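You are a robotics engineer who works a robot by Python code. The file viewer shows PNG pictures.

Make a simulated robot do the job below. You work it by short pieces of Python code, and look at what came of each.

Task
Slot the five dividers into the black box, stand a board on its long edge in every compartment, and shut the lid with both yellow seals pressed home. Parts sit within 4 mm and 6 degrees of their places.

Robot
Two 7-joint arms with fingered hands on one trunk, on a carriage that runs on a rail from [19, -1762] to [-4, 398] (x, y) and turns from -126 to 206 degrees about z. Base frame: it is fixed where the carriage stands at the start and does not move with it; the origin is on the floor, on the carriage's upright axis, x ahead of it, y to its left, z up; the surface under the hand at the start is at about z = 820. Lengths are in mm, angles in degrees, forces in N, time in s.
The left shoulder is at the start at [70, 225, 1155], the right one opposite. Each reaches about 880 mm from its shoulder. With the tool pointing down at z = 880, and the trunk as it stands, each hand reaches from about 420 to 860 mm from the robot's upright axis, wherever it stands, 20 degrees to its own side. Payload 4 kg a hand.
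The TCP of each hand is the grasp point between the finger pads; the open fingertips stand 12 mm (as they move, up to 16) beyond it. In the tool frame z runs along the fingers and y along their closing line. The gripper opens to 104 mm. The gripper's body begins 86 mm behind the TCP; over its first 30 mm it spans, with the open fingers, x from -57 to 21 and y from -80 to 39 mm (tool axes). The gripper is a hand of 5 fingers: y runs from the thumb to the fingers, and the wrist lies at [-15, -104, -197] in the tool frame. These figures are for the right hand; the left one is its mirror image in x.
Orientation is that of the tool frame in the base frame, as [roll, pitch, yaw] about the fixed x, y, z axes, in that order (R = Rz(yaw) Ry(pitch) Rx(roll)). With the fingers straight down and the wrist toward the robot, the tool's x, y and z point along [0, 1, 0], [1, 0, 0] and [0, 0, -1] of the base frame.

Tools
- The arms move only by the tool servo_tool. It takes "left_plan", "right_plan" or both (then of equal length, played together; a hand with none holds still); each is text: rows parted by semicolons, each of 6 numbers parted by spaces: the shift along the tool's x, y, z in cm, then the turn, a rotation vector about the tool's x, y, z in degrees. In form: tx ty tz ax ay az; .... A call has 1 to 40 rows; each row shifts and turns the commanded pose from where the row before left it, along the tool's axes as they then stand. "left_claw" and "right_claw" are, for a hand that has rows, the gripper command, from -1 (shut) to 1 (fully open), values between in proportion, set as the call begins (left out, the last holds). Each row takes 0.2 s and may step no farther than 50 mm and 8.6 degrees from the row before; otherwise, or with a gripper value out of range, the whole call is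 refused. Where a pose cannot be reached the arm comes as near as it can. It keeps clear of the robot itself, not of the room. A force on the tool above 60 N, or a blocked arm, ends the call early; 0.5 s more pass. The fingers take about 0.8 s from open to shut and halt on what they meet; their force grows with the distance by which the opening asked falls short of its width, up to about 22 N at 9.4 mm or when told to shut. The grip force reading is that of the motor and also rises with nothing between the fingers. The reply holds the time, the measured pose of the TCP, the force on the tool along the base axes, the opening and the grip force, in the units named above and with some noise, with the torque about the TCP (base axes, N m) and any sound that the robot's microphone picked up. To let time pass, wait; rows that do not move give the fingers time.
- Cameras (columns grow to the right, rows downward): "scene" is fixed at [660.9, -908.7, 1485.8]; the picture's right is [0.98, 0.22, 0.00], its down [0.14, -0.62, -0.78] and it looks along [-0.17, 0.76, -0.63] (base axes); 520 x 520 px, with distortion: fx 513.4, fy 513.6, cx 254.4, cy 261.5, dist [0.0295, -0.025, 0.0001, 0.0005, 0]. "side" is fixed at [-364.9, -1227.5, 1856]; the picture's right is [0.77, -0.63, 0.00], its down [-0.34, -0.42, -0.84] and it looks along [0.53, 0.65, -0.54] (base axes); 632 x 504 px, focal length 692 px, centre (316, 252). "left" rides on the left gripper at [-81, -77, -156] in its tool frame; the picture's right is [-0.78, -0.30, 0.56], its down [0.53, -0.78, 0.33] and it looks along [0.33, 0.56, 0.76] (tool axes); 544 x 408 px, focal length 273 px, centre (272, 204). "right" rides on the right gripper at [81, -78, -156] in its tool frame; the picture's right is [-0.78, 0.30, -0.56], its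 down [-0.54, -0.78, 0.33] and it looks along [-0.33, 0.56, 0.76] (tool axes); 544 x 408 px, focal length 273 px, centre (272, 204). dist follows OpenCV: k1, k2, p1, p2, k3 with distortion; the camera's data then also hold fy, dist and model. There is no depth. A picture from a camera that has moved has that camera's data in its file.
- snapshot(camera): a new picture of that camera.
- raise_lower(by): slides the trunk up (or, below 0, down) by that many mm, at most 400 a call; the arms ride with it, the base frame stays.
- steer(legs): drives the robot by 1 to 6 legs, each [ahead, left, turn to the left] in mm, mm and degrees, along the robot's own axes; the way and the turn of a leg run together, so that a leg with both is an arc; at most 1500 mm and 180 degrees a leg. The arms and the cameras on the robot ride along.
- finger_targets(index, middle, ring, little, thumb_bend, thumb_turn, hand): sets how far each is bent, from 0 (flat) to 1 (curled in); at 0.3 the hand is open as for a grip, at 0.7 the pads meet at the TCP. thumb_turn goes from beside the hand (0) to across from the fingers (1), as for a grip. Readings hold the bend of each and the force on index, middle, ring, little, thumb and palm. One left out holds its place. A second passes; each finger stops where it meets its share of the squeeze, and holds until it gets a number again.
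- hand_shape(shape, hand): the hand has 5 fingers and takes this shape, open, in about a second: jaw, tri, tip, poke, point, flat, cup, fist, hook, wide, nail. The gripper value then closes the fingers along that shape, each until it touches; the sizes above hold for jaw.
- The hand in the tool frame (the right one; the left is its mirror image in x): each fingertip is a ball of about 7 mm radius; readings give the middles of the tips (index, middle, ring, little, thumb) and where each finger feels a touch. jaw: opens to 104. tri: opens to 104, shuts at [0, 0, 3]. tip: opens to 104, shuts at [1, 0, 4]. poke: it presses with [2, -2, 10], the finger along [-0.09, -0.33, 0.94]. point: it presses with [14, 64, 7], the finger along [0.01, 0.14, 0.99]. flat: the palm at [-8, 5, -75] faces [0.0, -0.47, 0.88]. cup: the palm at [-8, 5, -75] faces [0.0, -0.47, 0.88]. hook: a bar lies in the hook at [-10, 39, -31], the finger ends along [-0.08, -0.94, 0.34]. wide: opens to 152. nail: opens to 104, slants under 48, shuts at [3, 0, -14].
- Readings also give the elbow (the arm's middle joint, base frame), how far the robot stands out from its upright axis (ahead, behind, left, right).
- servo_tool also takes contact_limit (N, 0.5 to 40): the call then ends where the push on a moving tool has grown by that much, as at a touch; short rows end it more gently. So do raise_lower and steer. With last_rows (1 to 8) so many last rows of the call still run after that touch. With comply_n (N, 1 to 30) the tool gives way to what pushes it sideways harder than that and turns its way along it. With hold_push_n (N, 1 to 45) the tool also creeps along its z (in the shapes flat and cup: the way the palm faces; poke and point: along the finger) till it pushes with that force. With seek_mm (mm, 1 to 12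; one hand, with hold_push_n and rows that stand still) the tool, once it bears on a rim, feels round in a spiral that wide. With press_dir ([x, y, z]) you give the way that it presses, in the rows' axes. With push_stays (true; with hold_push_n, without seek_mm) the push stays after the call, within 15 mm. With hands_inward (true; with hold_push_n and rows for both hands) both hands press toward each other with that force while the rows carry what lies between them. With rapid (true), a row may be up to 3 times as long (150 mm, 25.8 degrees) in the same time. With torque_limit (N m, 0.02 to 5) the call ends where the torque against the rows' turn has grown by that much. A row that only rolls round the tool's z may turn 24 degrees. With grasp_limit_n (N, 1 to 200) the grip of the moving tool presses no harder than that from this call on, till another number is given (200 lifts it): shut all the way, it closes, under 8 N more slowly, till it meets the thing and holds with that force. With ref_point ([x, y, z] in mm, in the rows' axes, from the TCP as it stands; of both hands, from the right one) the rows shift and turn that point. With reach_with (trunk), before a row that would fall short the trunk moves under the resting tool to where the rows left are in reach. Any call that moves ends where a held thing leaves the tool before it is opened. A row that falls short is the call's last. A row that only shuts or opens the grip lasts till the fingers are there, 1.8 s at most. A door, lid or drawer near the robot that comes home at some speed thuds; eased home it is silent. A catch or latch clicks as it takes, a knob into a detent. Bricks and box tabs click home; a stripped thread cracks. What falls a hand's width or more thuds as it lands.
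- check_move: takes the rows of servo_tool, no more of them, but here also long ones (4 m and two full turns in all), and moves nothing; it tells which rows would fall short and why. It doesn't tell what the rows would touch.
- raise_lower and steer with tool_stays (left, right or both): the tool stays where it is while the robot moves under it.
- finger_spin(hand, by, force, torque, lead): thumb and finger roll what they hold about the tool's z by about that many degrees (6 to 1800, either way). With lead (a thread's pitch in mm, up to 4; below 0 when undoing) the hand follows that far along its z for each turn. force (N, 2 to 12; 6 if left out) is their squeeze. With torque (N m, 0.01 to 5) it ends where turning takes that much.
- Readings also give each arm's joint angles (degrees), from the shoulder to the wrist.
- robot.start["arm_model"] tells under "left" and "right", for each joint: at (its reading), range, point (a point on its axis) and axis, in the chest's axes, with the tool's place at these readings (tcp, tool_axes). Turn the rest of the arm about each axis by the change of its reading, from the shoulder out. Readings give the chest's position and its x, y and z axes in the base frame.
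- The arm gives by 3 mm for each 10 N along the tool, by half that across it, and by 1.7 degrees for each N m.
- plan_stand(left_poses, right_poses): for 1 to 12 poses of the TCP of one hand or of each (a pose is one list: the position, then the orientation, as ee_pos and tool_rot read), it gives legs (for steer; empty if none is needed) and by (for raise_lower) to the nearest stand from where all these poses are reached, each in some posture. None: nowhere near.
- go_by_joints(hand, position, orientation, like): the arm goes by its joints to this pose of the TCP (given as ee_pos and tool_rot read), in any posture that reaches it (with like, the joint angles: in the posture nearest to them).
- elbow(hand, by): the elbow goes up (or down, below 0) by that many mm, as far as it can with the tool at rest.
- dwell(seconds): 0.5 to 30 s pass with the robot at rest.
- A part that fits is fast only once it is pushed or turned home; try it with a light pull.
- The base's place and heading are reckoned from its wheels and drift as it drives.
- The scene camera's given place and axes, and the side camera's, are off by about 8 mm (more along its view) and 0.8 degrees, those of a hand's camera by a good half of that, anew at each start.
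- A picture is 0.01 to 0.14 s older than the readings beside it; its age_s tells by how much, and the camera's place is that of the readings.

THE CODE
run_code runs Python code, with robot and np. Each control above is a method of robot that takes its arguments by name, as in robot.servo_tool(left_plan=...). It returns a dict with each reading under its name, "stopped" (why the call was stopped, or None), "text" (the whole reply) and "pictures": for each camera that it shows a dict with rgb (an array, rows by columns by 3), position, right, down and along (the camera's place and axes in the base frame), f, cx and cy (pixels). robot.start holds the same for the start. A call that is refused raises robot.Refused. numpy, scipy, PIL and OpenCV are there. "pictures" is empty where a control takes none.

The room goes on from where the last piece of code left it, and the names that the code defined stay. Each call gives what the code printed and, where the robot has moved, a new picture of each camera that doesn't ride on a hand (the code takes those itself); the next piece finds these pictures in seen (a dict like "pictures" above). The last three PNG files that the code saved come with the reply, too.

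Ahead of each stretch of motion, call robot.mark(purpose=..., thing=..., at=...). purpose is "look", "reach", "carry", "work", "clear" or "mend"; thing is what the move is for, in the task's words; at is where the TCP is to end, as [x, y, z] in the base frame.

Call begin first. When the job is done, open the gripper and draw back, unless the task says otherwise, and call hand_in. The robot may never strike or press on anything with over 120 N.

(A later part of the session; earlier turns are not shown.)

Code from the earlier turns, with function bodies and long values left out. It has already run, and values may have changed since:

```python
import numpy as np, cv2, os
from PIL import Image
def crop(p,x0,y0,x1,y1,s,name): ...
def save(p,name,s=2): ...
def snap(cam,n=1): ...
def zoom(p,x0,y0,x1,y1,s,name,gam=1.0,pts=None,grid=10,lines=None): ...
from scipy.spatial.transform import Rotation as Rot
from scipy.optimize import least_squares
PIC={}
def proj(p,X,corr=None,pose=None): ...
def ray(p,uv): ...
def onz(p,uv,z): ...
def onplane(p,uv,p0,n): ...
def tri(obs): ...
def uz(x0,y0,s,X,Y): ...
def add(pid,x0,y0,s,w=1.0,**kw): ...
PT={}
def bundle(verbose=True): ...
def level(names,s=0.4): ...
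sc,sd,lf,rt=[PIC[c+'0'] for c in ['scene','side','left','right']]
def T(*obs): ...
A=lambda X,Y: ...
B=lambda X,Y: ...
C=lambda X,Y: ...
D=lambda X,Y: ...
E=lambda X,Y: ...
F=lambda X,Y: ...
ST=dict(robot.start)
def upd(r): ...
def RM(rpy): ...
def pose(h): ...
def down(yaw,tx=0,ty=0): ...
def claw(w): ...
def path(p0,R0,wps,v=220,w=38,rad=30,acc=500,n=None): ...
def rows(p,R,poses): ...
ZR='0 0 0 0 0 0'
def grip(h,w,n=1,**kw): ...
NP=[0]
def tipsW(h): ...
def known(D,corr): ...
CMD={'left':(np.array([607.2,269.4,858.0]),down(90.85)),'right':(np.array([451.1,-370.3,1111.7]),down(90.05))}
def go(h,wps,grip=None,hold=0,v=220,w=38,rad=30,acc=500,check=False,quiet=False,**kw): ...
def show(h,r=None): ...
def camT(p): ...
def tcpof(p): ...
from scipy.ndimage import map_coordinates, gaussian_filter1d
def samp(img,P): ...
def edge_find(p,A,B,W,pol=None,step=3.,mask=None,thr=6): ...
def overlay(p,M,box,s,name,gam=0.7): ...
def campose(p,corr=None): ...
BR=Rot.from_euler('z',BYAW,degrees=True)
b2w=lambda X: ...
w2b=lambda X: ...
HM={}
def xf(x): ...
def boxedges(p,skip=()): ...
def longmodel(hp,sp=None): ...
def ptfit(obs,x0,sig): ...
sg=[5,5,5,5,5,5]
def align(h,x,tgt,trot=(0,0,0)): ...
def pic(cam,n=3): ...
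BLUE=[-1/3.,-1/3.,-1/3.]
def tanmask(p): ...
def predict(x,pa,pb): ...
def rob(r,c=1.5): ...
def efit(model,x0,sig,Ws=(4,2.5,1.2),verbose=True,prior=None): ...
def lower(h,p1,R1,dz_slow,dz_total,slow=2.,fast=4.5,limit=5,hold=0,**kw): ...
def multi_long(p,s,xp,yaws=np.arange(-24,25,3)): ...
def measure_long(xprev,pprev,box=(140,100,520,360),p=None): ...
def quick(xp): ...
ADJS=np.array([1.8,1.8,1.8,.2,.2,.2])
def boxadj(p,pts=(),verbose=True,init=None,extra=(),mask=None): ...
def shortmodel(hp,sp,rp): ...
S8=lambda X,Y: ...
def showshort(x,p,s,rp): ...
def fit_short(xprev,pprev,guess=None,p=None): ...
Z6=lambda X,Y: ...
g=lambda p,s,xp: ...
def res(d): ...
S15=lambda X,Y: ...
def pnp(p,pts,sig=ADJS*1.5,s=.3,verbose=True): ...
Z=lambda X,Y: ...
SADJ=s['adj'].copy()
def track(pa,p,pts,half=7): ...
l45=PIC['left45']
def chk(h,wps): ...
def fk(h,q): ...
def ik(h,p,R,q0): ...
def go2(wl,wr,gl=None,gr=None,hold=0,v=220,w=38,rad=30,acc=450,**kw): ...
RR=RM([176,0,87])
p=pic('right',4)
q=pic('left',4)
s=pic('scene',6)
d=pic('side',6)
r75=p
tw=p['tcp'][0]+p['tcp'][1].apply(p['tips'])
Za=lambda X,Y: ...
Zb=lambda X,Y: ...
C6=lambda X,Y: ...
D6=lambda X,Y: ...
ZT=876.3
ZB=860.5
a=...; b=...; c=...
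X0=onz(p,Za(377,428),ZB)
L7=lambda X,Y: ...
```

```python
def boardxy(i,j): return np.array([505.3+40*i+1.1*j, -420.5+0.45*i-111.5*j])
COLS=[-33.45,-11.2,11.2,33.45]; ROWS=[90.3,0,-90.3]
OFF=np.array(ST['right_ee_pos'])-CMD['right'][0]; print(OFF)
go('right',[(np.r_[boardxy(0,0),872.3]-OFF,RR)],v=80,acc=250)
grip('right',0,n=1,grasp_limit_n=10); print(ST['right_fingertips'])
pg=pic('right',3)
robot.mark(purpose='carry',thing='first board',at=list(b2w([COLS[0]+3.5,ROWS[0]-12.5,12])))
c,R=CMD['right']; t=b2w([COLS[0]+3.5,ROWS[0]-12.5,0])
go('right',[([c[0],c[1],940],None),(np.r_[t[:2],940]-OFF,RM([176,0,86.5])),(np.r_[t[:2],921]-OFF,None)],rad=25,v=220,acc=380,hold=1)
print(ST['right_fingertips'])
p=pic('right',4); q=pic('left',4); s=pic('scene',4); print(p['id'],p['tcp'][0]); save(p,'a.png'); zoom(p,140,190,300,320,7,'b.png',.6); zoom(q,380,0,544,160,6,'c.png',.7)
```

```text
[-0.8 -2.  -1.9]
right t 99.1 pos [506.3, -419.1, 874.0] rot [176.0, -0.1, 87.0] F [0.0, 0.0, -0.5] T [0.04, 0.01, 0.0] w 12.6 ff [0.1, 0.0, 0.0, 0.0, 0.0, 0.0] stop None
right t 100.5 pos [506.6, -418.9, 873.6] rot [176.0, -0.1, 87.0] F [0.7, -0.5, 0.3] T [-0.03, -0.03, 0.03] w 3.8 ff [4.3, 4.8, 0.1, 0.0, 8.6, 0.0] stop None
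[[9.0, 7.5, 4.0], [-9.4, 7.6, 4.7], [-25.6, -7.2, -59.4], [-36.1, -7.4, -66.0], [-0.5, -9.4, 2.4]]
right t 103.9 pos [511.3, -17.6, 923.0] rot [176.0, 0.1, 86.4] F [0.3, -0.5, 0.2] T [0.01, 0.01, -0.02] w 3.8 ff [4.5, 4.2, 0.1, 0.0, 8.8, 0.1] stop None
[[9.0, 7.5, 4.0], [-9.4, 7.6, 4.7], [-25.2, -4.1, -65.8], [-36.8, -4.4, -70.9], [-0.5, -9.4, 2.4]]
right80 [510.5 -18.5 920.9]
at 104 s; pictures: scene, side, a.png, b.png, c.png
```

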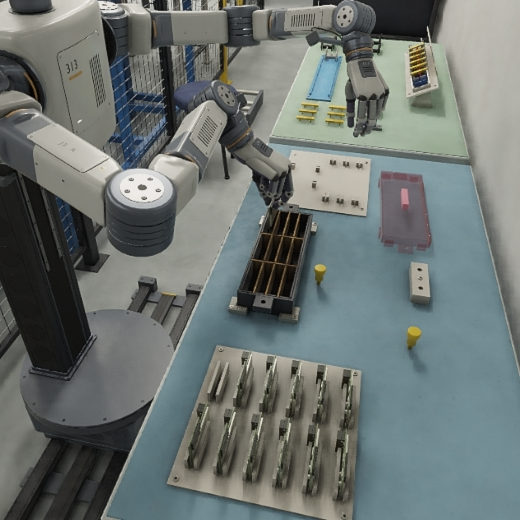

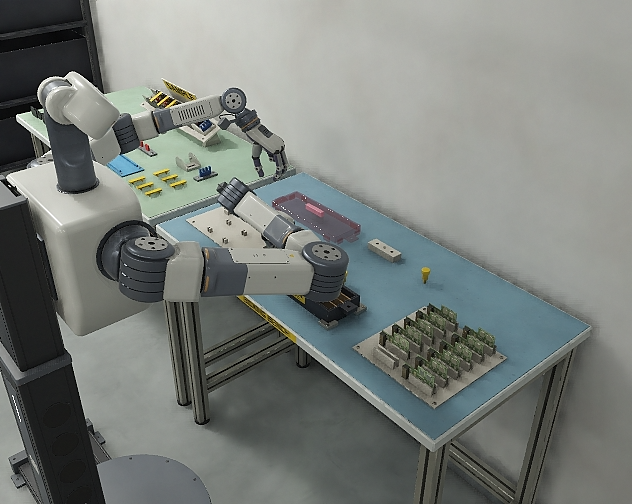

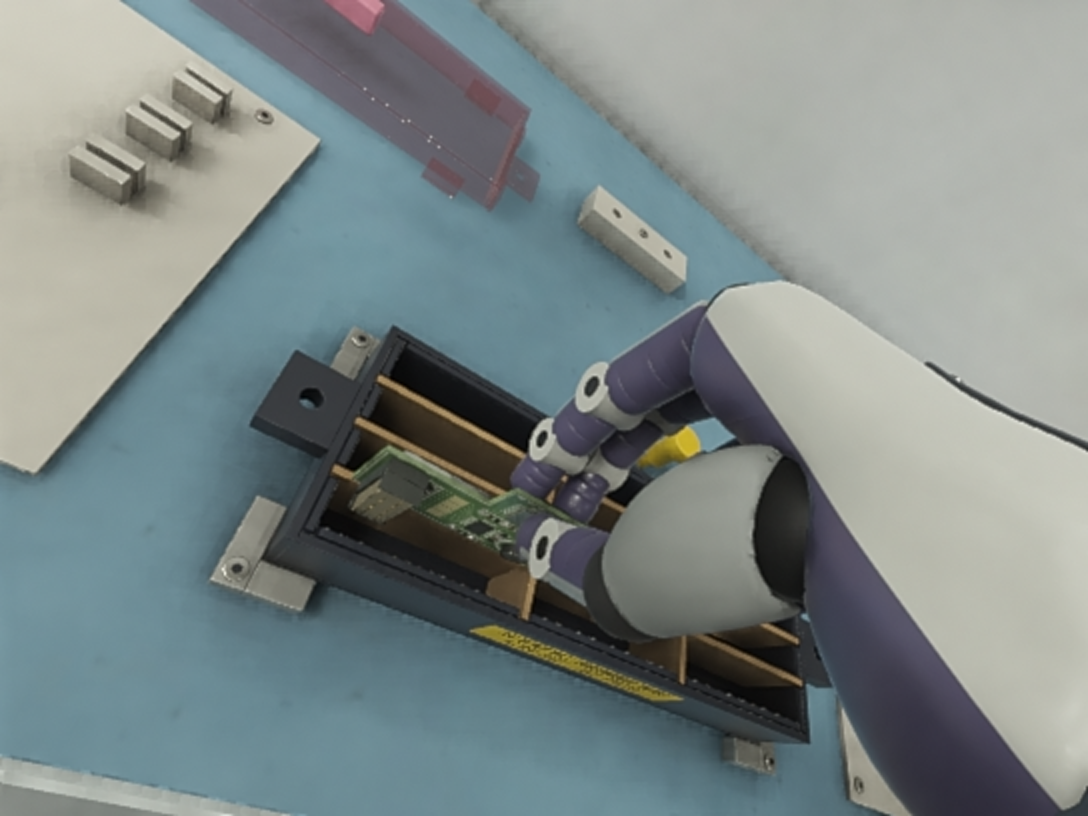

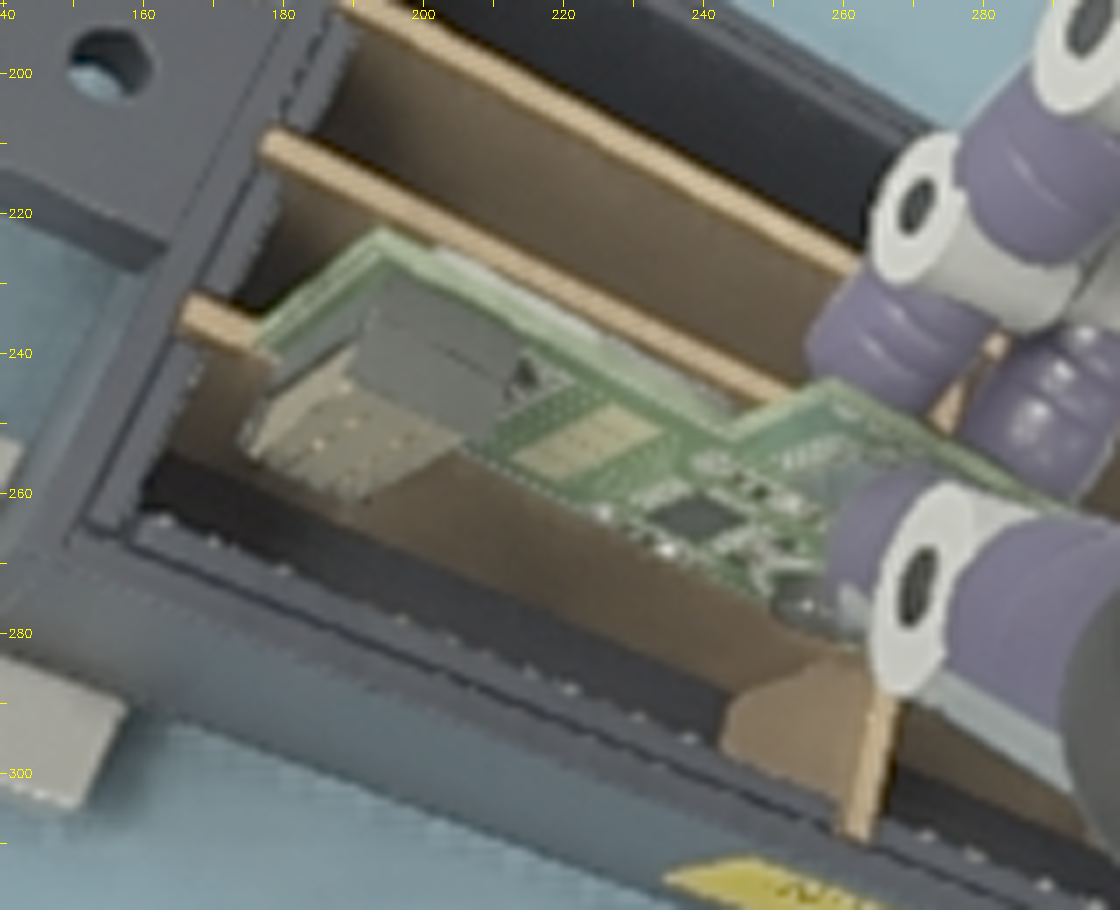

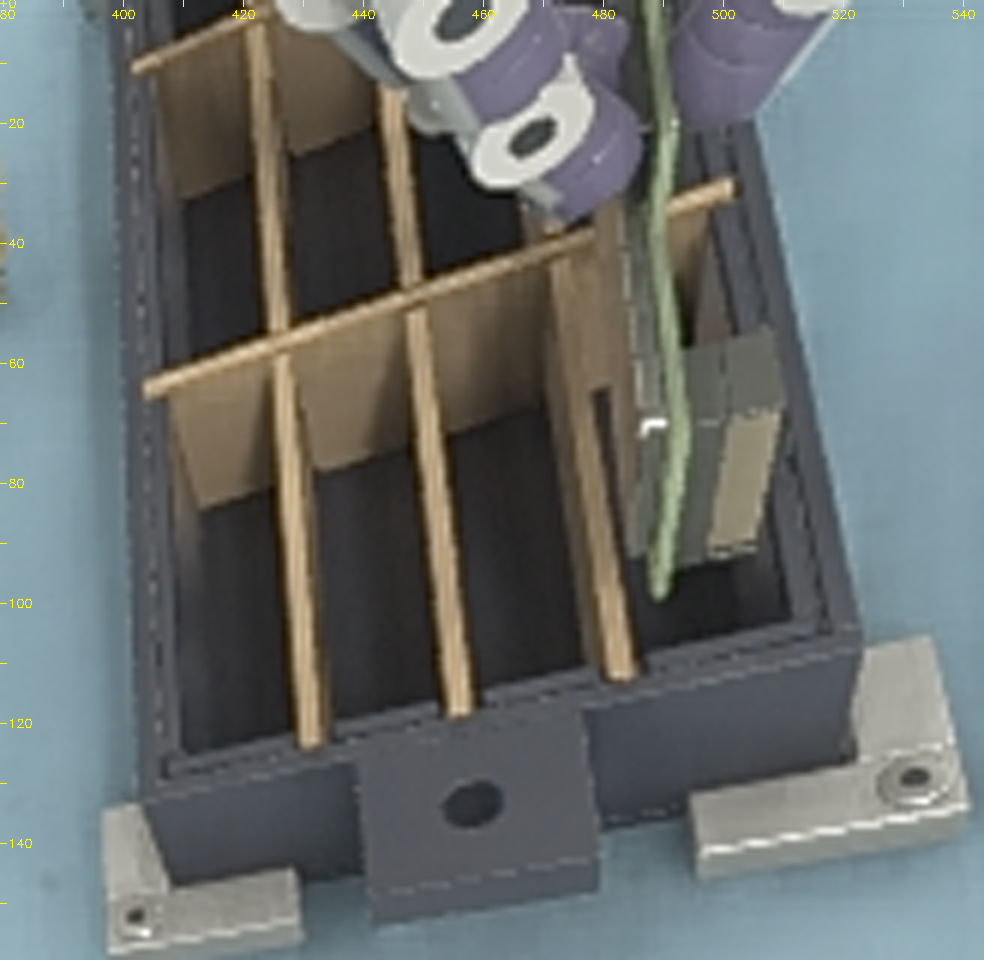

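```python
Zl=lambda X,Y:uz(380,0,6,X,Y)
lpts=[(PT['holeP'],Zl(473,804)),(PT['brMP'],Zl(914,777)),(PT['brPP'],Zl(136,916)),(b2w([22.4,45.1,.5]),Zl(281,340)),(b2w([0,45.1,.5]),Zl(413,296)),(b2w([22.4,138.1,.5]),Zl(313,746)),(b2w([0,138.1,.5]),Zl(461,716)),(b2w([-22.4,138.1,.5]),Zl(623,682)),(b2w([46,-45.1,.5]),Zl(132,69)),(b2w([-46,45.1,.5]),Zl(735,186)),(b2w([46,45.1,.5]),Zl(144,389))]
pnp(q,lpts); LQ=q
LUM=[1/3.,1/3.,1/3.]
m=np.zeros((408,544),np.uint8)
cv2.fillPoly(m,[np.array([(544,215),(460,175),(400,138),(355,138),(335,150),(290,178),(260,210),(252,240),(252,280),(290,310),(320,325),(400,310),(420,350),(460,408),(544,408)],np.int32)],1)
HM['right']=m.astype(bool)
def gridedges():
    a,b=50.7,142.7; tw,tl=15.9,170.8; E=[]
    for y0,y1 in((b-2,45),(45,-45),(-45,-b+2)): E.append(((a,y0,0),(a,y1,0),BLUE))
    E+=[((18,b,0),(a-2,b,0),BLUE),((-a+2,b,0),(-24,b,0),BLUE),((a-2,-b,0),(18,-b,0),BLUE),((-25,-b,0),(-a+2,-b,0),BLUE),((tw,tl-2,.5),(tw,b+3,.5),BLUE),((-13,tl,.5),(13,tl,.5),BLUE)]
    for x in(-22.4,0,22.4):
        for y0,y1 in((134,50),(40,-40),(-50,-134)): E.append(((x+1.5,y0,.5),(x+1.5,y1,.5),LUM))
    for y in(45.1,-45.1):
        for x0,x1 in((43,26),(19,4),(-4,-19),(-26,-43)): E.append(((x0,y-1.5,.5),(x1,y-1.5,.5),LUM))
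    return E
GE=gridedges()
def greenmask(p,k=7):
    im=cv2.GaussianBlur(p['rgb'],(3,3),0).astype(int); m=((im[...,1]-im[...,0])>7)&((im[...,1]-im[...,2])>12)
    m=cv2.morphologyEx(m.astype(np.uint8),cv2.MORPH_OPEN,np.ones((2,2),np.uint8))
    return cv2.dilate(m,np.ones((k,k),np.uint8)).astype(bool)
def anchor(p,init,verbose=True,mask=None,pts=()):
    k=greenmask(p)|HM[p['cam']]
    if mask is not None: k=k|mask
    p['adj']=np.array(init,float)
    for W in(4,2.5,1.5):
        F=[edge_find(p,b2w(A),b2w(B),W,pol,mask=k,thr=12) for A,B,pol in GE]
        def res(d,each=False):
            p['adj']=d; ps=campose(p); r=[]
            for (A,B,_),f in zip(GE,F):
                if not f: r.append(np.zeros(0)); continue
                t=np.array([q[0] for q in f]); U=proj(p,b2w(np.array(A)+t[:,None]*(np.array(B)-np.array(A))),pose=ps)
                e=(U-np.array([q[1] for q in f]))@f[0][2]
                r.append(e if each else rob(e/.4,max(1.5,W))*min(1,np.sqrt(4/len(f))))
            if each: return r
            return np.concatenate(r+[(proj(p,X,pose=ps)[0]-uv)/.35 for X,uv in pts]+[(d-init)/np.array([1.5,1.5,1.5,.2,.2,.2])])
        d=least_squares(res,p['adj']).x; p['adj']=d
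    r=res(d,True); al=np.concatenate(r)
    if verbose: print('adj',np.round(d,2).tolist(),'n',len(al),'mad %.2f'%np.median(np.abs(al)),[(len(e),round(float(np.median(e)),1)) for e in r if len(e)] if verbose>1 else '')
    return np.median(np.abs(al))
anchor(p,r75['adj'],2)
Z=lambda X,Y:uz(140,190,7,X,Y)
print(proj(p,PT['holeP'])-Z(110,66),proj(p,b2w([0,138.1,.5]))-Z(267,141),proj(p,b2w([-22.4,138.1,.5]))-Z(187,310),proj(p,b2w([-46,45.1,.5]))-Z(858,838),proj(p,PT['brMP'])-uz(0,0,2,237,567))
for nm,a,b in[('top+y',Z(378,236),Zl(681,437)),('bot+y',Z(252,335),Zl(660,597)),('tab+y',Z(828,385),Zl(668,125)),('inner',Z(730,435),Zl(658,215)),('conn outer top +y',Z(350,377),Zl(783,408)),('conn outer top -y',Z(468,439),Zl(772,330)),('conn outer bot+y',Z(243,447),Zl(757,548))]:
    X,e=T((p,a),(q,b)); print(nm,w2b(X),e)
```

```text
[0.57, -4.18, -1.86, -0.25, -0.45, 0.47] [[0.3, 0.5], [-0.8, 1.0], [-0.3, 2.1], [-0.2, 0.2], [0.3, -0.2], [-0.1, -0.4], [0.2, -1.0], [0.6, -1.4], [0.4, -0.0], [-0.9, -0.2], [0.9, -0.3]]
adj [0.75, 1.83, 1.64, 0.12, -0.13, 0.45] n 139 mad 0.12 [(25, 0.1), (7, -0.1), (8, 0.1), (10, 0.2), (10, 0.1), (3, 0.9), (16, -0.2), (24, -0.1), (4, 0.2), (23, -0.1), (4, 0.1), (5, -0.3)]
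[[-0.7 -0.6]] [[0.7 0.4]] [[0.2 0.8]] [[ 0.1 -0.8]] [[-1.1 -0.6]]
top+y [-28.3 132.3  47.4] [[0.1, -0.0], [0.1, 0.1]]
bot+y [-26.7 133.3  12.6] [[-0.3, 0.1], [-0.2, -0.1]]
tab+y [-30.6  94.7  65.2] [[1.3, -0.5], [0.7, 0.7]]
inner [-30.4  94.6  48.9] [[2.0, -0.8], [1.2, 1.1]]
conn outer top +y [-39.7 129.2  43.8] [[-0.3, 0.1], [-0.2, -0.1]]
conn outer top -y [-40.4 117.5  45.2] [[1.0, -0.4], [0.7, 0.4]]
conn outer bot+y [-38.5 130.1  14.8] [[-0.6, 0.2], [-0.4, -0.2]]
at 104 s; pictures: none, as the robot has not moved
```

```python
_edge0=edge_find
def edge_find(p,A,B,W,pol=None,step=3.,mask=None,thr=6):
    if not isinstance(pol,str): return _edge0(p,A,B,W,pol,step,mask,thr)
    img=p['rgb'].astype(float); a,b=proj(p,[A,B]); L=np.linalg.norm(b-a)
    n=max(2,int(L/step)); ts=(np.arange(n)+.5)/n
    U=proj(p,np.array(A)+ts[:,None]*(np.array(B)-np.array(A))); d=(b-a)/L; nr=np.array([d[1],-d[0]])
    o=np.arange(-W-7,W+7.01,.25); out=[]; H,Wd=img.shape[:2]
    for t,u in zip(ts,U):
        if not(3<u[0]<Wd-4 and 3<u[1]<H-4): continue
        if mask is not None and mask[int(u[1]),int(u[0])]: continue
        pr=np.mean([samp(img,u+k*d+o[:,None]*nr) for k in(-1,0,1)],0)
        gr=pr[:,1]-.6*pr[:,0]-.4*pr[:,2]; f=pr[:,1]*np.clip(gaussian_filter1d(gr,3)/12,0.1,1)
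        m=gaussian_filter1d(f,2.5)-gaussian_filter1d(f,8)
        m2=np.where(np.abs(o)<=W,m,-99); i=int(np.argmax(m2))
        if m[i]<3 or m[i]<m[i-1] or m[i]<m[i+1]: continue
        den=m[i-1]-2*m[i]+m[i+1]; off=o[i]+(.125*(m[i-1]-m[i+1])/den if den<0 else 0)
        out.append((t,u+off*nr,nr))
    return out
GRN=[-.6,1,-.4]; BY,BH,TY,TH=41.5,35.2,4.0,52.2
def boardmodel(rp,lp=None):
    def f(x):
        g=xf(x); k=HM['right']
        M=[(rp,g([0,BY,3]),g([0,BY,BH-1.5]),'r',k,1),(rp,g([0,BY-1.5,BH]),g([0,TY+3,BH]),'r',k,1),(rp,g([0,TY,BH+2]),g([0,TY,TH-1.5]),'r',k,1),(rp,g([0,TY-1.5,TH]),g([0,-8,TH]),'r',None,.7),
           (rp,g([-.8,-4,0]),g([-.8,20,0]),GRN,k,.7),(rp,g([-10.8,25,31]),g([-10.8,25,5]),None,k,.5),(rp,g([-10.8,26,2]),g([-10.8,38,2]),None,k,.4)]
        if lp is not None: M+=[(lp,g([0,BY,2]),g([0,BY,BH-1.5]),'r',None,.7),(lp,g([0,BY-1.5,BH]),g([0,TY+3,BH]),'r',None,.7),(lp,g([0,TY,BH+2]),g([0,TY,TH-1.5]),'r',None,.5),(lp,g([0,TY-1.5,TH]),g([0,-20,TH]),'r',None,.5)]
        return M
    return f
def efit(model,x0,sig,Ws=(4,2.5,1.2),verbose=True,prior=None,extra=None):
    x=np.array(x0,float); pr=np.array(x0 if prior is None else prior,float); sig=np.array(sig,float)
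    for it,W in enumerate(Ws):
        M=model(x); F=[edge_find(m[0],m[1],m[2],W,m[3] if (it<len(Ws)-1 or isinstance(m[3],str)) else None,mask=m[4]) if (m[3] is not None or W<2.6) else [] for m in M]
        poses={id(m[0]):campose(m[0]) for m in M}
        def res(x,each=False):
            r=[]
            for m,f in zip(model(x),F):
                if not f: r.append(np.zeros(0)); continue
                t=np.array([q[0] for q in f]); U=proj(m[0],np.array(m[1])+t[:,None]*(np.array(m[2])-np.array(m[1])),pose=poses[id(m[0])])
                e=(U-np.array([q[1] for q in f]))@f[0][2]
                r.append(e if each else rob(e/.4,max(1.5,W))*m[5]*min(1,np.sqrt(10/len(f))))
            return r if each else np.r_[np.concatenate(r),(x-pr)/sig,[] if extra is None else extra(x)]
        s=least_squares(res,x); x=s.x
    efit.res=res(x,True)
    if verbose:
        print('edges',[(len(r),round(float(np.median(r)),2),round(float(np.median(np.abs(r))),2)) if len(r) else 0 for r in efit.res])
        print('sd',np.round(np.sqrt(np.diag(np.linalg.pinv(s.jac.T@s.jac))),2).tolist())
    return x
x0=ptfit([(p,[0,BY,BH],Z(378,236)),(q,[0,BY,BH],Zl(681,437)),(p,[0,BY,0],Z(252,335)),(q,[0,BY,0],Zl(660,597)),(p,[0,TY,TH],Z(828,385)),(q,[0,TY,TH],Zl(668,125))],np.array([-30,91,12,0,0,0.]),np.array([5,5,5,5,5,5.]))
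print(x0)
xb=efit(boardmodel(p,q),x0,sg,Ws=(2.5,2,1.5)); print(np.round(xb,2).tolist())
xb1=efit(boardmodel(p),x0,sg,Ws=(2.5,2,1.5)); print(np.round(xb1,2).tolist())
def incam(p,X): t,R=campose(p); return (X-t)@R
PINCH=np.array([0,-12.5,47.]); print('pinch pt',w2b(xf(xb)(PINCH)),w2b(xf(xb1)(PINCH)),'tcp',w2b(p['tcp'][0]),incam(p,xf(xb)(PINCH)))
M=boardmodel(p,q)(xb); a=overlay(p,M,(160,200,290,300),7,None); b=overlay(q,M,(460,0,530,100),7,None); Image.fromarray(np.hstack([a,b])).save('a.png')
s['adj']=SADJ; g=xf(xb); zoom(s,245,170,315,250,12,'b.png',.6,lines=[proj(s,[g([0,-BY,0]),g([0,-BY,TH])]),proj(s,[g([0,-BY,0]),g([0,BY,0])])])
```

```text
[-28.4  91.7  12.2   1.1  -2.6  -2.3]
edges [(7, 0.09, 0.11), (16, -0.15, 0.31), (2, -0.15, 0.2), (5, 1.26, 1.26), (10, -0.17, 0.29), (5, 0.69, 0.69), (5, -0.86, 0.86), (8, -0.04, 0.25), (9, 0.08, 0.11), (4, 0.1, 0.1), (5, -0.2, 0.2)]
sd [0.21, 0.22, 0.29, 0.48, 0.25, 0.26]
[-28.95, 91.68, 12.37, 1.61, -1.4, -2.49]
edges [(6, -0.02, 0.15), (16, 0.01, 0.14), (2, -0.08, 0.32), (5, 0.06, 0.11), (10, -0.0, 0.59), (5, -0.04, 0.07), (3, -0.93, 1.27)]
sd [0.6, 0.36, 1.35, 0.74, 0.36, 0.49]
[-26.61, 90.18, 10.99, 0.18, -4.0, -3.34]
pinch pt [-30.7  77.9  59. ] [-30.6  77.7  57.8] tcp [-29.1  79.   58.5] [  2.4  35.  176.5]
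at 104 s; pictures: a.png, b.png
```

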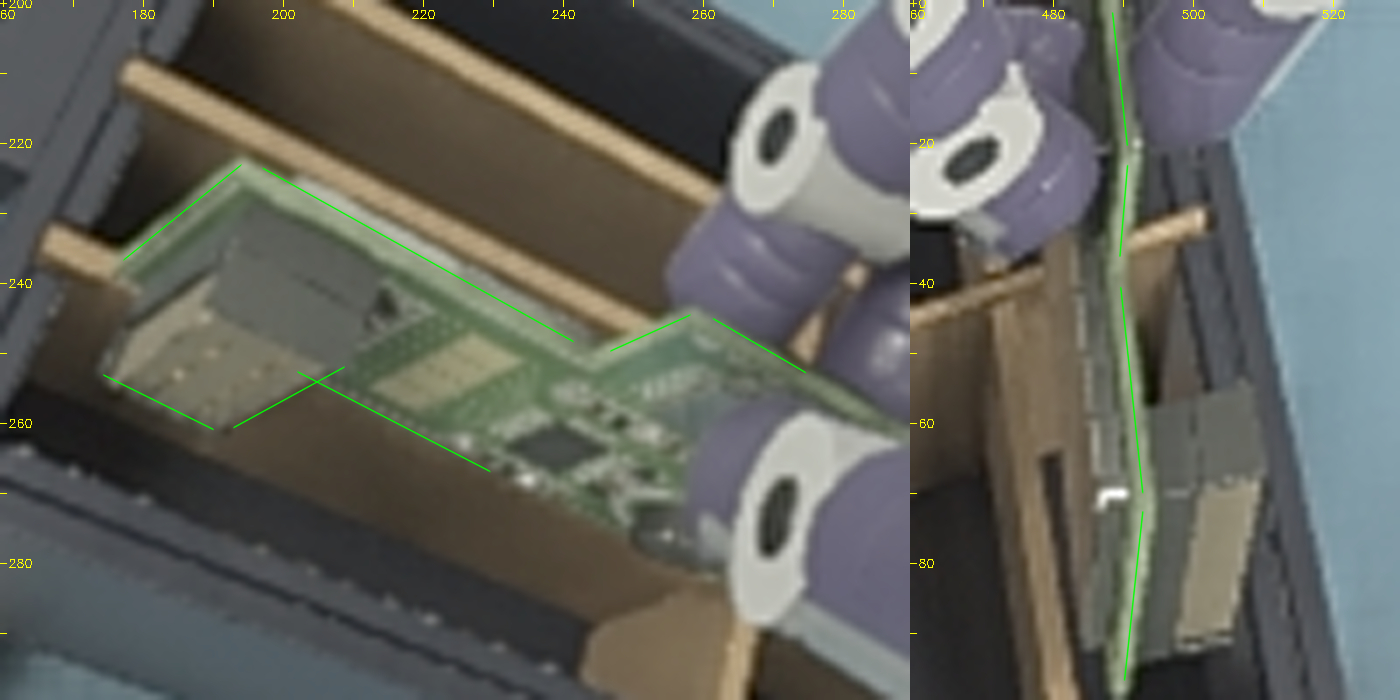

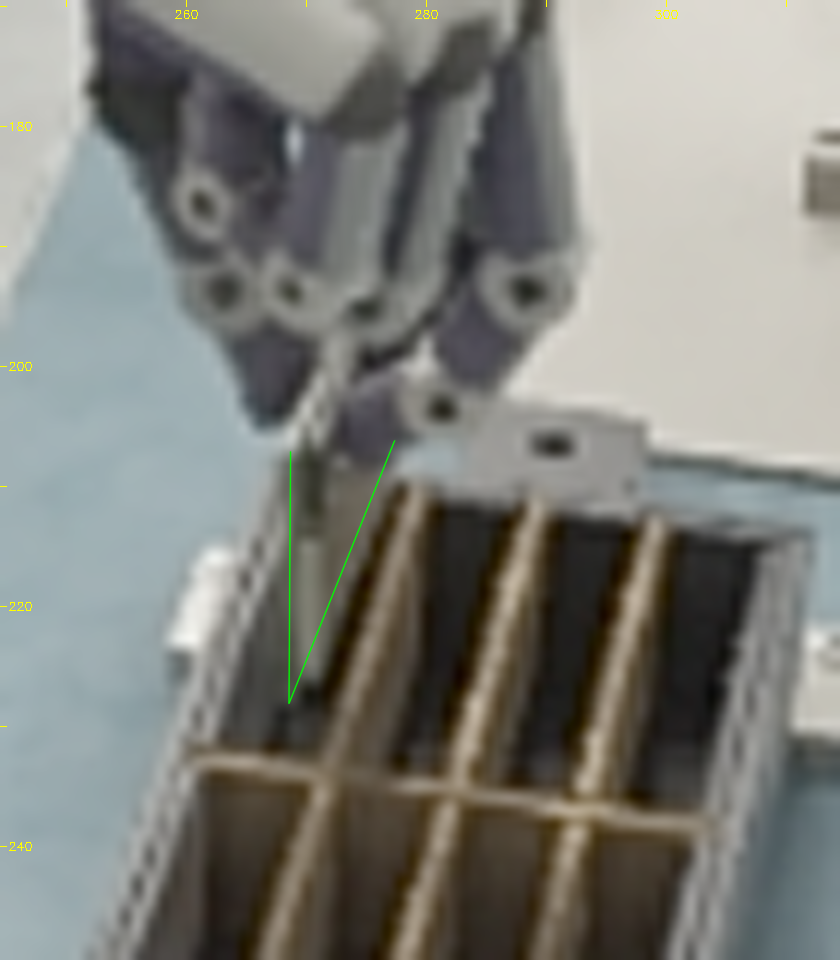

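```python
xb=(2*xb+x0)/3
def surf():
    P=[]
    for y in np.arange(-2,24,.6):
        for z in np.arange(1,BH-.5,1.2): P.append([-.8,y,z])
    for y in np.arange(-6,TY-.4,.6):
        for z in np.arange(BH,TH,1.2): P.append([-.8,y,z])
    for y in np.arange(TY,BY,.6):
        for x in(-.8,0,.8,1.4): P.append([x,y,BH])
    for z in np.arange(2,BH,1.):
        for x in(-.6,0,.6): P.append([x,BY,z])
        P.append([-.8,BY-.8,z]); P.append([-.8,BY-1.6,z])
    for z in np.arange(BH,TH,1.):
        for x in(-.6,0,.6): P.append([x,TY,z])
    for y in np.arange(25.5,38.6,.8):
        for x in np.arange(-10.8,-1,.8): P.append([x,y,33])
        for z in np.arange(3,33,1.4): P.append([-11,y,z])
    for y in np.arange(24,BY,.6):
        for z in(33.6,34.4): P.append([-.8,y,z])
    return np.array(P)
SP=surf()
def feat(p,s):
    im=p['rgb'].astype(np.float32); return cv2.GaussianBlur(im,(0,0),s) if s>0 else im
U=proj(p,xf(xb)(SP)); ok=~HM['right'][U[:,1].round().astype(int),U[:,0].round().astype(int)]; SP=SP[ok]; U=U[ok]
REF={s_:samp(feat(p,s_),U) for s_ in(2.5,1.3,.7)}
PINCHC=incam(p,xf(xb)(PINCH)); REFP=p; REFX=xb.copy()
def photofit(p,x0,verbose=True):
    x=np.array(x0,float); ps=campose(p)
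    for s_ in(2.5,1.3,.7):
        F=feat(p,s_); ref=REF[s_]; rz=(ref-ref.mean(0)); sd=rz.std()
        def res(x):
            v=samp(F,proj(p,xf(x)(SP),pose=ps)); v=v-v.mean(0); v=v*(sd/v.std()); e=(v-rz)
            e=np.c_[e.mean(1),1.5*(e[:,1]-.5*e[:,0]-.5*e[:,2]),.7*(e[:,0]-e[:,2])]
            return np.r_[rob(e.ravel()/8)*.17,(incam(p,xf(x)(PINCH))-PINCHC)/1.5,(x[3:]-x0[3:])/5]
        so=least_squares(res,x,diff_step=None,x_scale=[1,1,1,1,1,1],jac=lambda x:np.array([(res(x+d)-res(x-d))/.2 for d in np.eye(6)*.1]).T,max_nfev=25); x=so.x
    v=samp(F,proj(p,xf(x)(SP),pose=ps)); ncc=np.corrcoef((v-v.mean(0)).ravel(),rz.ravel())[0,1]
    if verbose: print('photo',np.round(x,2).tolist(),'ncc %.2f'%ncc)
    return x,ncc
def predict_cam(x,pa,pb):
    (ta,Ra),(tb,Rb)=campose(pa),campose(pb); D=Rot.from_matrix(Rb@Ra.T)
    R=BR.inv()*D*BR*Rot.from_euler('xyz',x[3:6],degrees=True)
    return np.r_[w2b(tb+D.apply(b2w(x[:3])-ta)),R.as_euler('xyz',degrees=True)]
def measure_board(xprev,pprev,use_left=True,multi=False,show_=True):
    p=pic('right',3); anchor(p,pprev['adj'])
    xp=predict_cam(xprev,pprev,p); best=photofit(p,xp,False)
    if multi or best[1]<.7:
        for dy in(-4,4):
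            for dr in(-4,4):
                R=Rot.from_euler('xyz',xp[3:]+[0,dr,dy],degrees=True); x_=np.r_[w2b(xf(xp)(PINCH))-R.apply(PINCH),xp[3:]+[0,dr,dy]]
                c=photofit(p,x_,False)
                if c[1]>best[1]: best=c
    x=best[0]; print('photo',np.round(x,2).tolist(),'ncc %.2f'%best[1]); q=None
    if use_left:
        q=pic('left',3); q['adj']=LQ['adj']
        for k in['position','right','down','along']: q[k]=LQ[k]
        x2=efit(boardmodel(p,q),x,[2,2,2,2,2,2],Ws=(2.5,2,1.5),verbose=False); print('two  ',np.round(x2,2).tolist())
    else: x2=x
    if show_:
        M=boardmodel(p,q)(x); a=overlay(p,M,(160,200,290,300),7,None)
        if q is not None: a=np.hstack([a,overlay(q,M,(410,0,530,100),7,None)])
        Image.fromarray(a).save('a.png')
    return x,x2,p,best[1]
BOFF=3.8
tp,tR=align('right',xb,[COLS[0]+BOFF,ROWS[0],3.5]); pa=p
go('right',[(tp,tR)],v=25,w=5,acc=120,hold=1)
x1,x2,p,nc=measure_board(xb,pa)
```

```text
right t 105.3 pos [512.0, -17.8, 913.3] rot [177.7, 1.5, 88.8] F [1.1, -0.2, -1.0] T [-0.03, -0.02, 0.02] w 3.8 ff [4.5, 4.0, 0.0, 0.1, 8.7, 0.1] stop None
adj [-0.13, 2.73, 1.99, 0.24, -0.11, 0.42] n 141 mad 0.12 
photo [-28.91, 89.71, 3.22, -0.74, -1.61, 0.61] ncc 0.92
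two   [-29.48, 90.62, 3.63, 0.69, -0.91, 1.07]
at 105 s; pictures: scene, side, a.png
```

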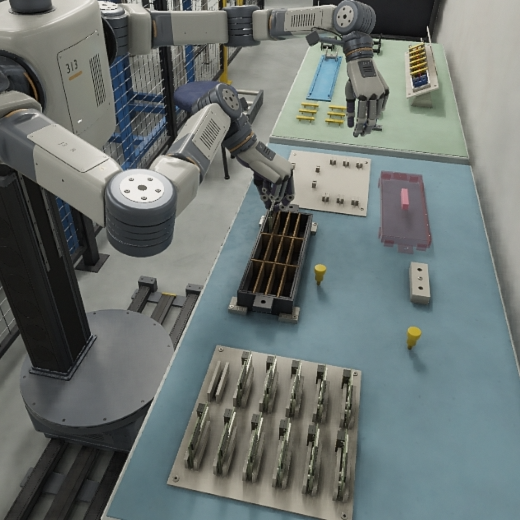

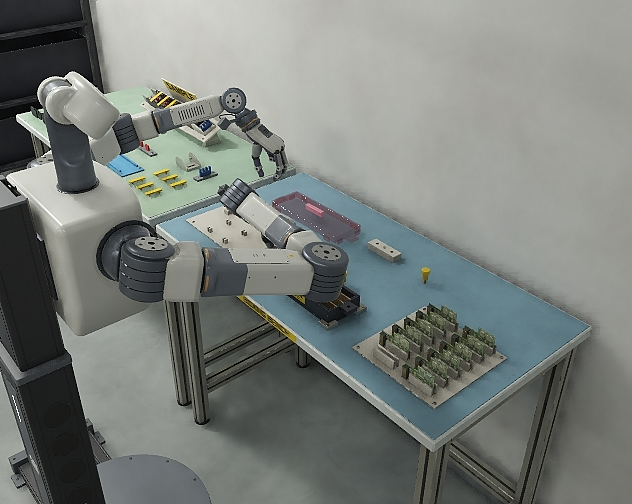

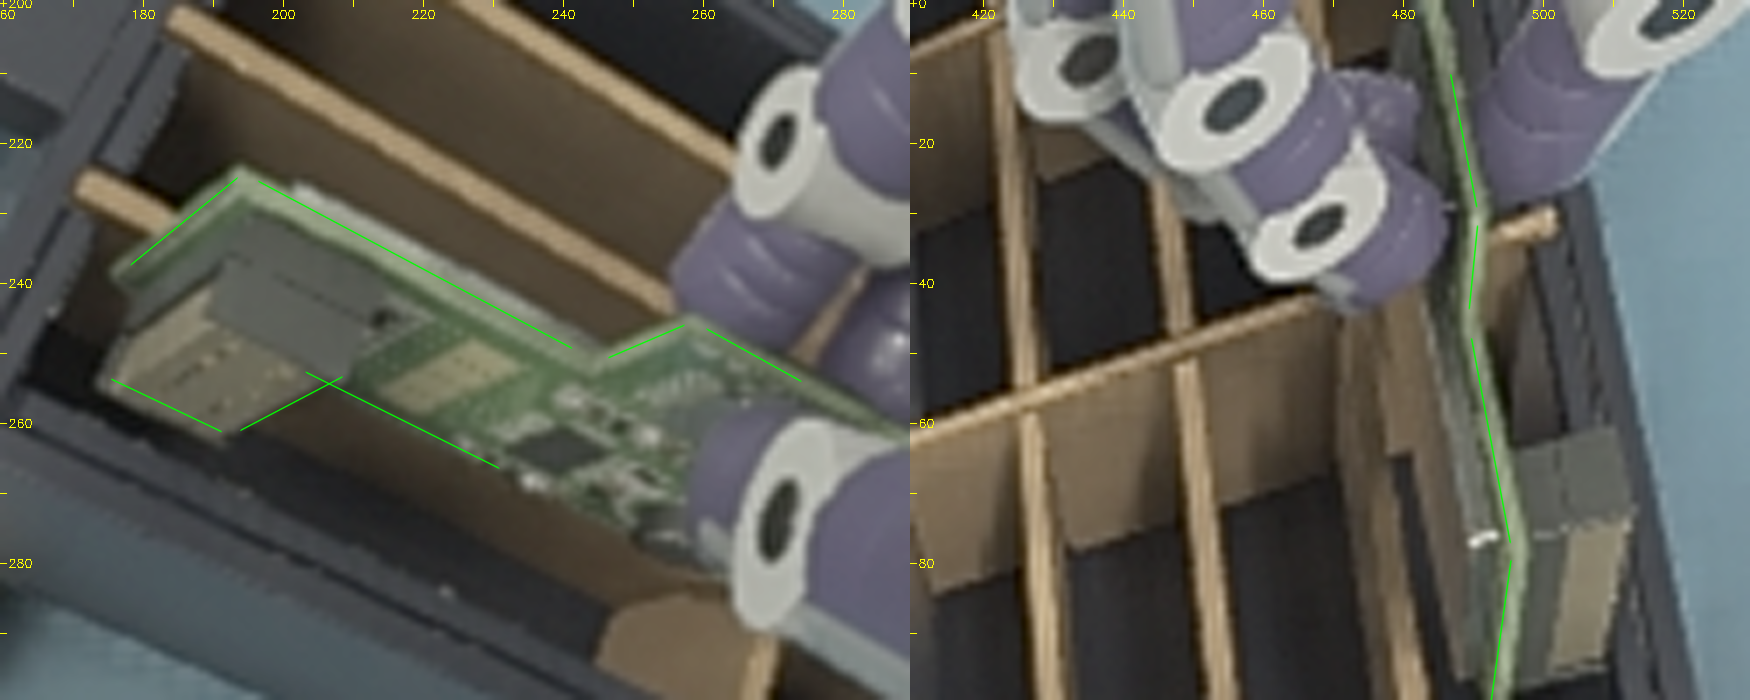

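```python
CAL=[(pa,LQ,xb.copy()),(p,PIC['left%d'%NP[0]],x2.copy())]
tp,tR=align('right',x2,[COLS[0]+BOFF-.2,ROWS[0],2.5],(0,0,-.5)); pa=p
r=lower('right',tp,tR,8,36.5,slow=2,fast=4.5,limit=3.5)
p=pic('right',2); q=pic('left',2); zoom(p,120,170,320,330,5,'a.png',.6); zoom(q,380,0,544,160,6,'b.png',.7); print(ST['right_fingertips'])
```

```text
right t 108.1 pos [512.7, -19.2, 875.5] rot [178.7, 2.2, 87.2] F [0.3, -0.6, 1.0] T [-0.05, 0.0, -0.01] w 3.8 ff [4.7, 4.0, 0.1, 0.0, 8.6, 0.0] stop None
[[9.0, 7.5, 4.0], [-9.4, 7.6, 4.7], [-25.2, -4.1, -65.8], [-36.8, -4.4, -70.9], [-0.5, -9.4, 2.4]]
at 108 s; pictures: scene, side, a.png, b.png
```

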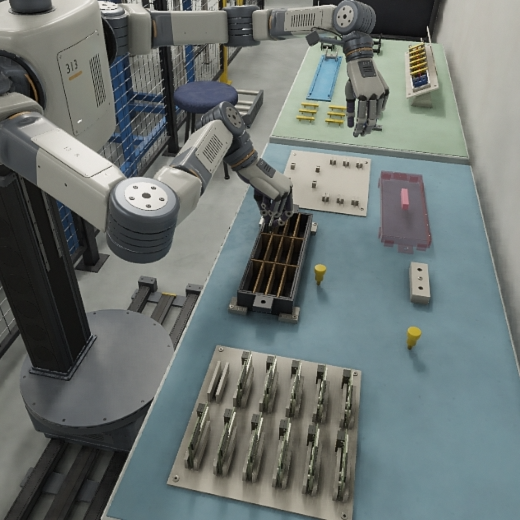

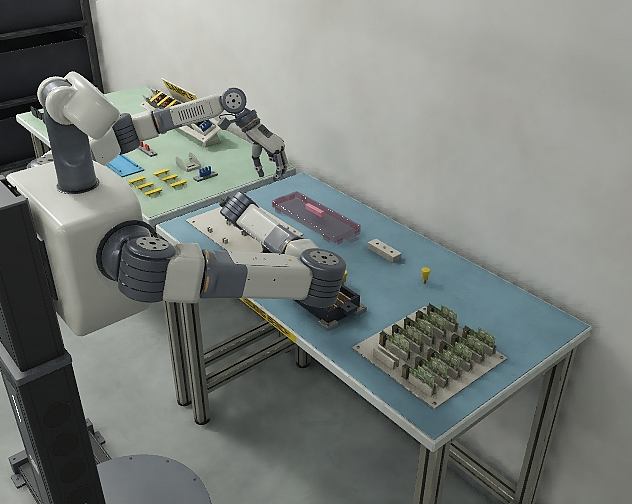

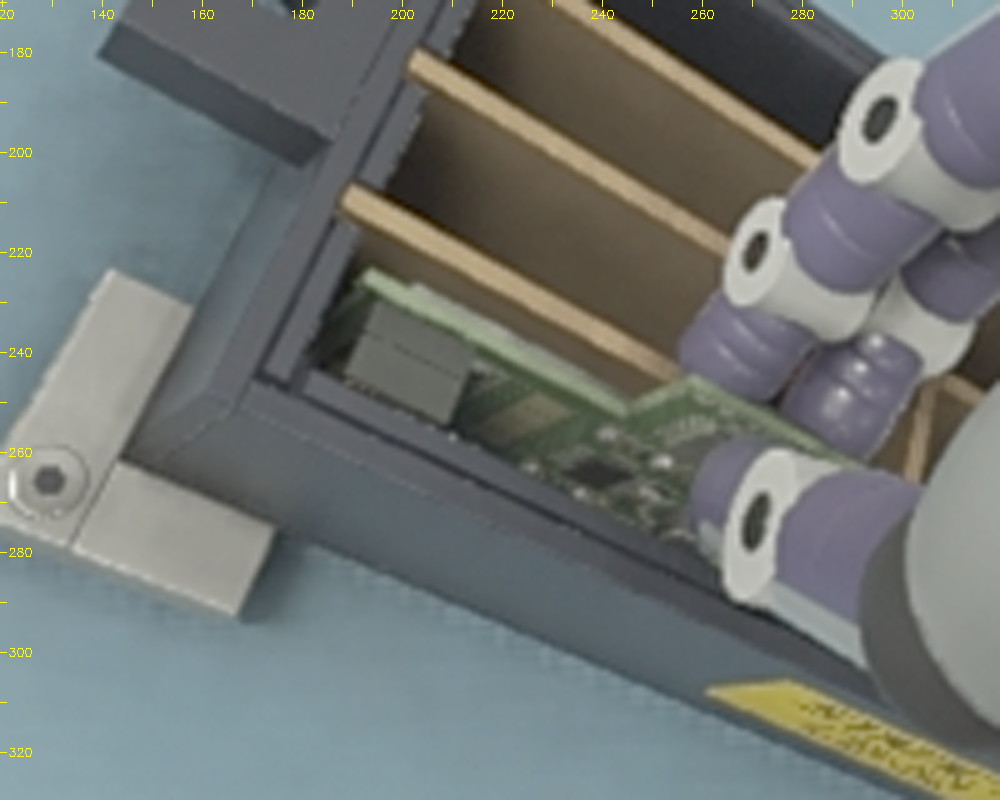

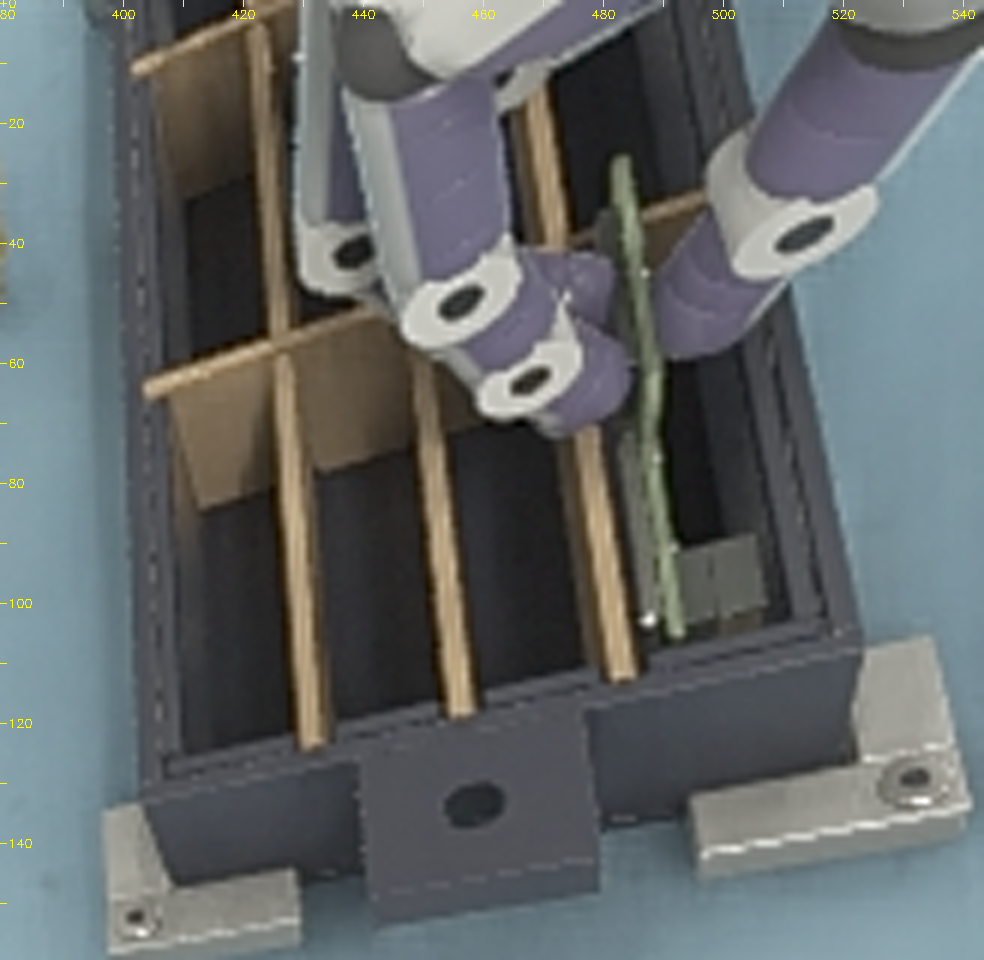

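```python
robot.mark(purpose='clear',thing='first board',at=[512,-19,925])
grip('right',12,n=1)
robot.mark(purpose='reach',thing='second board',at=list(np.r_[boardxy(1,0),873]))
c,R=CMD['right']; RR=RM([177.5,0,88])
go('right',[(c+[0,0,45],None),(np.r_[boardxy(1,0),922],RR),(np.r_[boardxy(1,0),895],None)],rad=30,v=230,acc=420)
print(np.array(ST['right_ee_pos'])-CMD['right'][0])
q=pic('left',5); q['adj']=LQ['adj']
for k in['position','right','down','along']: q[k]=LQ[k]
s=pic('scene',5); s['adj']=SADJ
zoom(q,440,0,544,130,8,'a.png',.7); zoom(s,245,190,315,250,12,'b.png',.6); d=pic('side',5); zoom(d,245,230,345,320,9,'c.png',.6)
```

```text
right t 109.5 pos [512.3, -16.7, 875.6] rot [178.6, 2.1, 87.2] F [0.7, -0.3, -0.6] T [0.0, -0.01, 0.0] w 12.0 ff [0.1, 0.1, 0.0, 0.0, 0.1, 0.0] stop None
right t 112.7 pos [546.4, -421.1, 893.8] rot [177.6, 0.0, 88.2] F [-0.1, -0.3, 0.1] T [-0.02, -0.03, 0.01] w 12.1 ff [0.0, 0.0, 0.0, 0.0, 0.0, 0.0] stop None
[ 1.1 -1.1 -1.2]
at 113 s; pictures: scene, side, a.png, b.png, c.png
```

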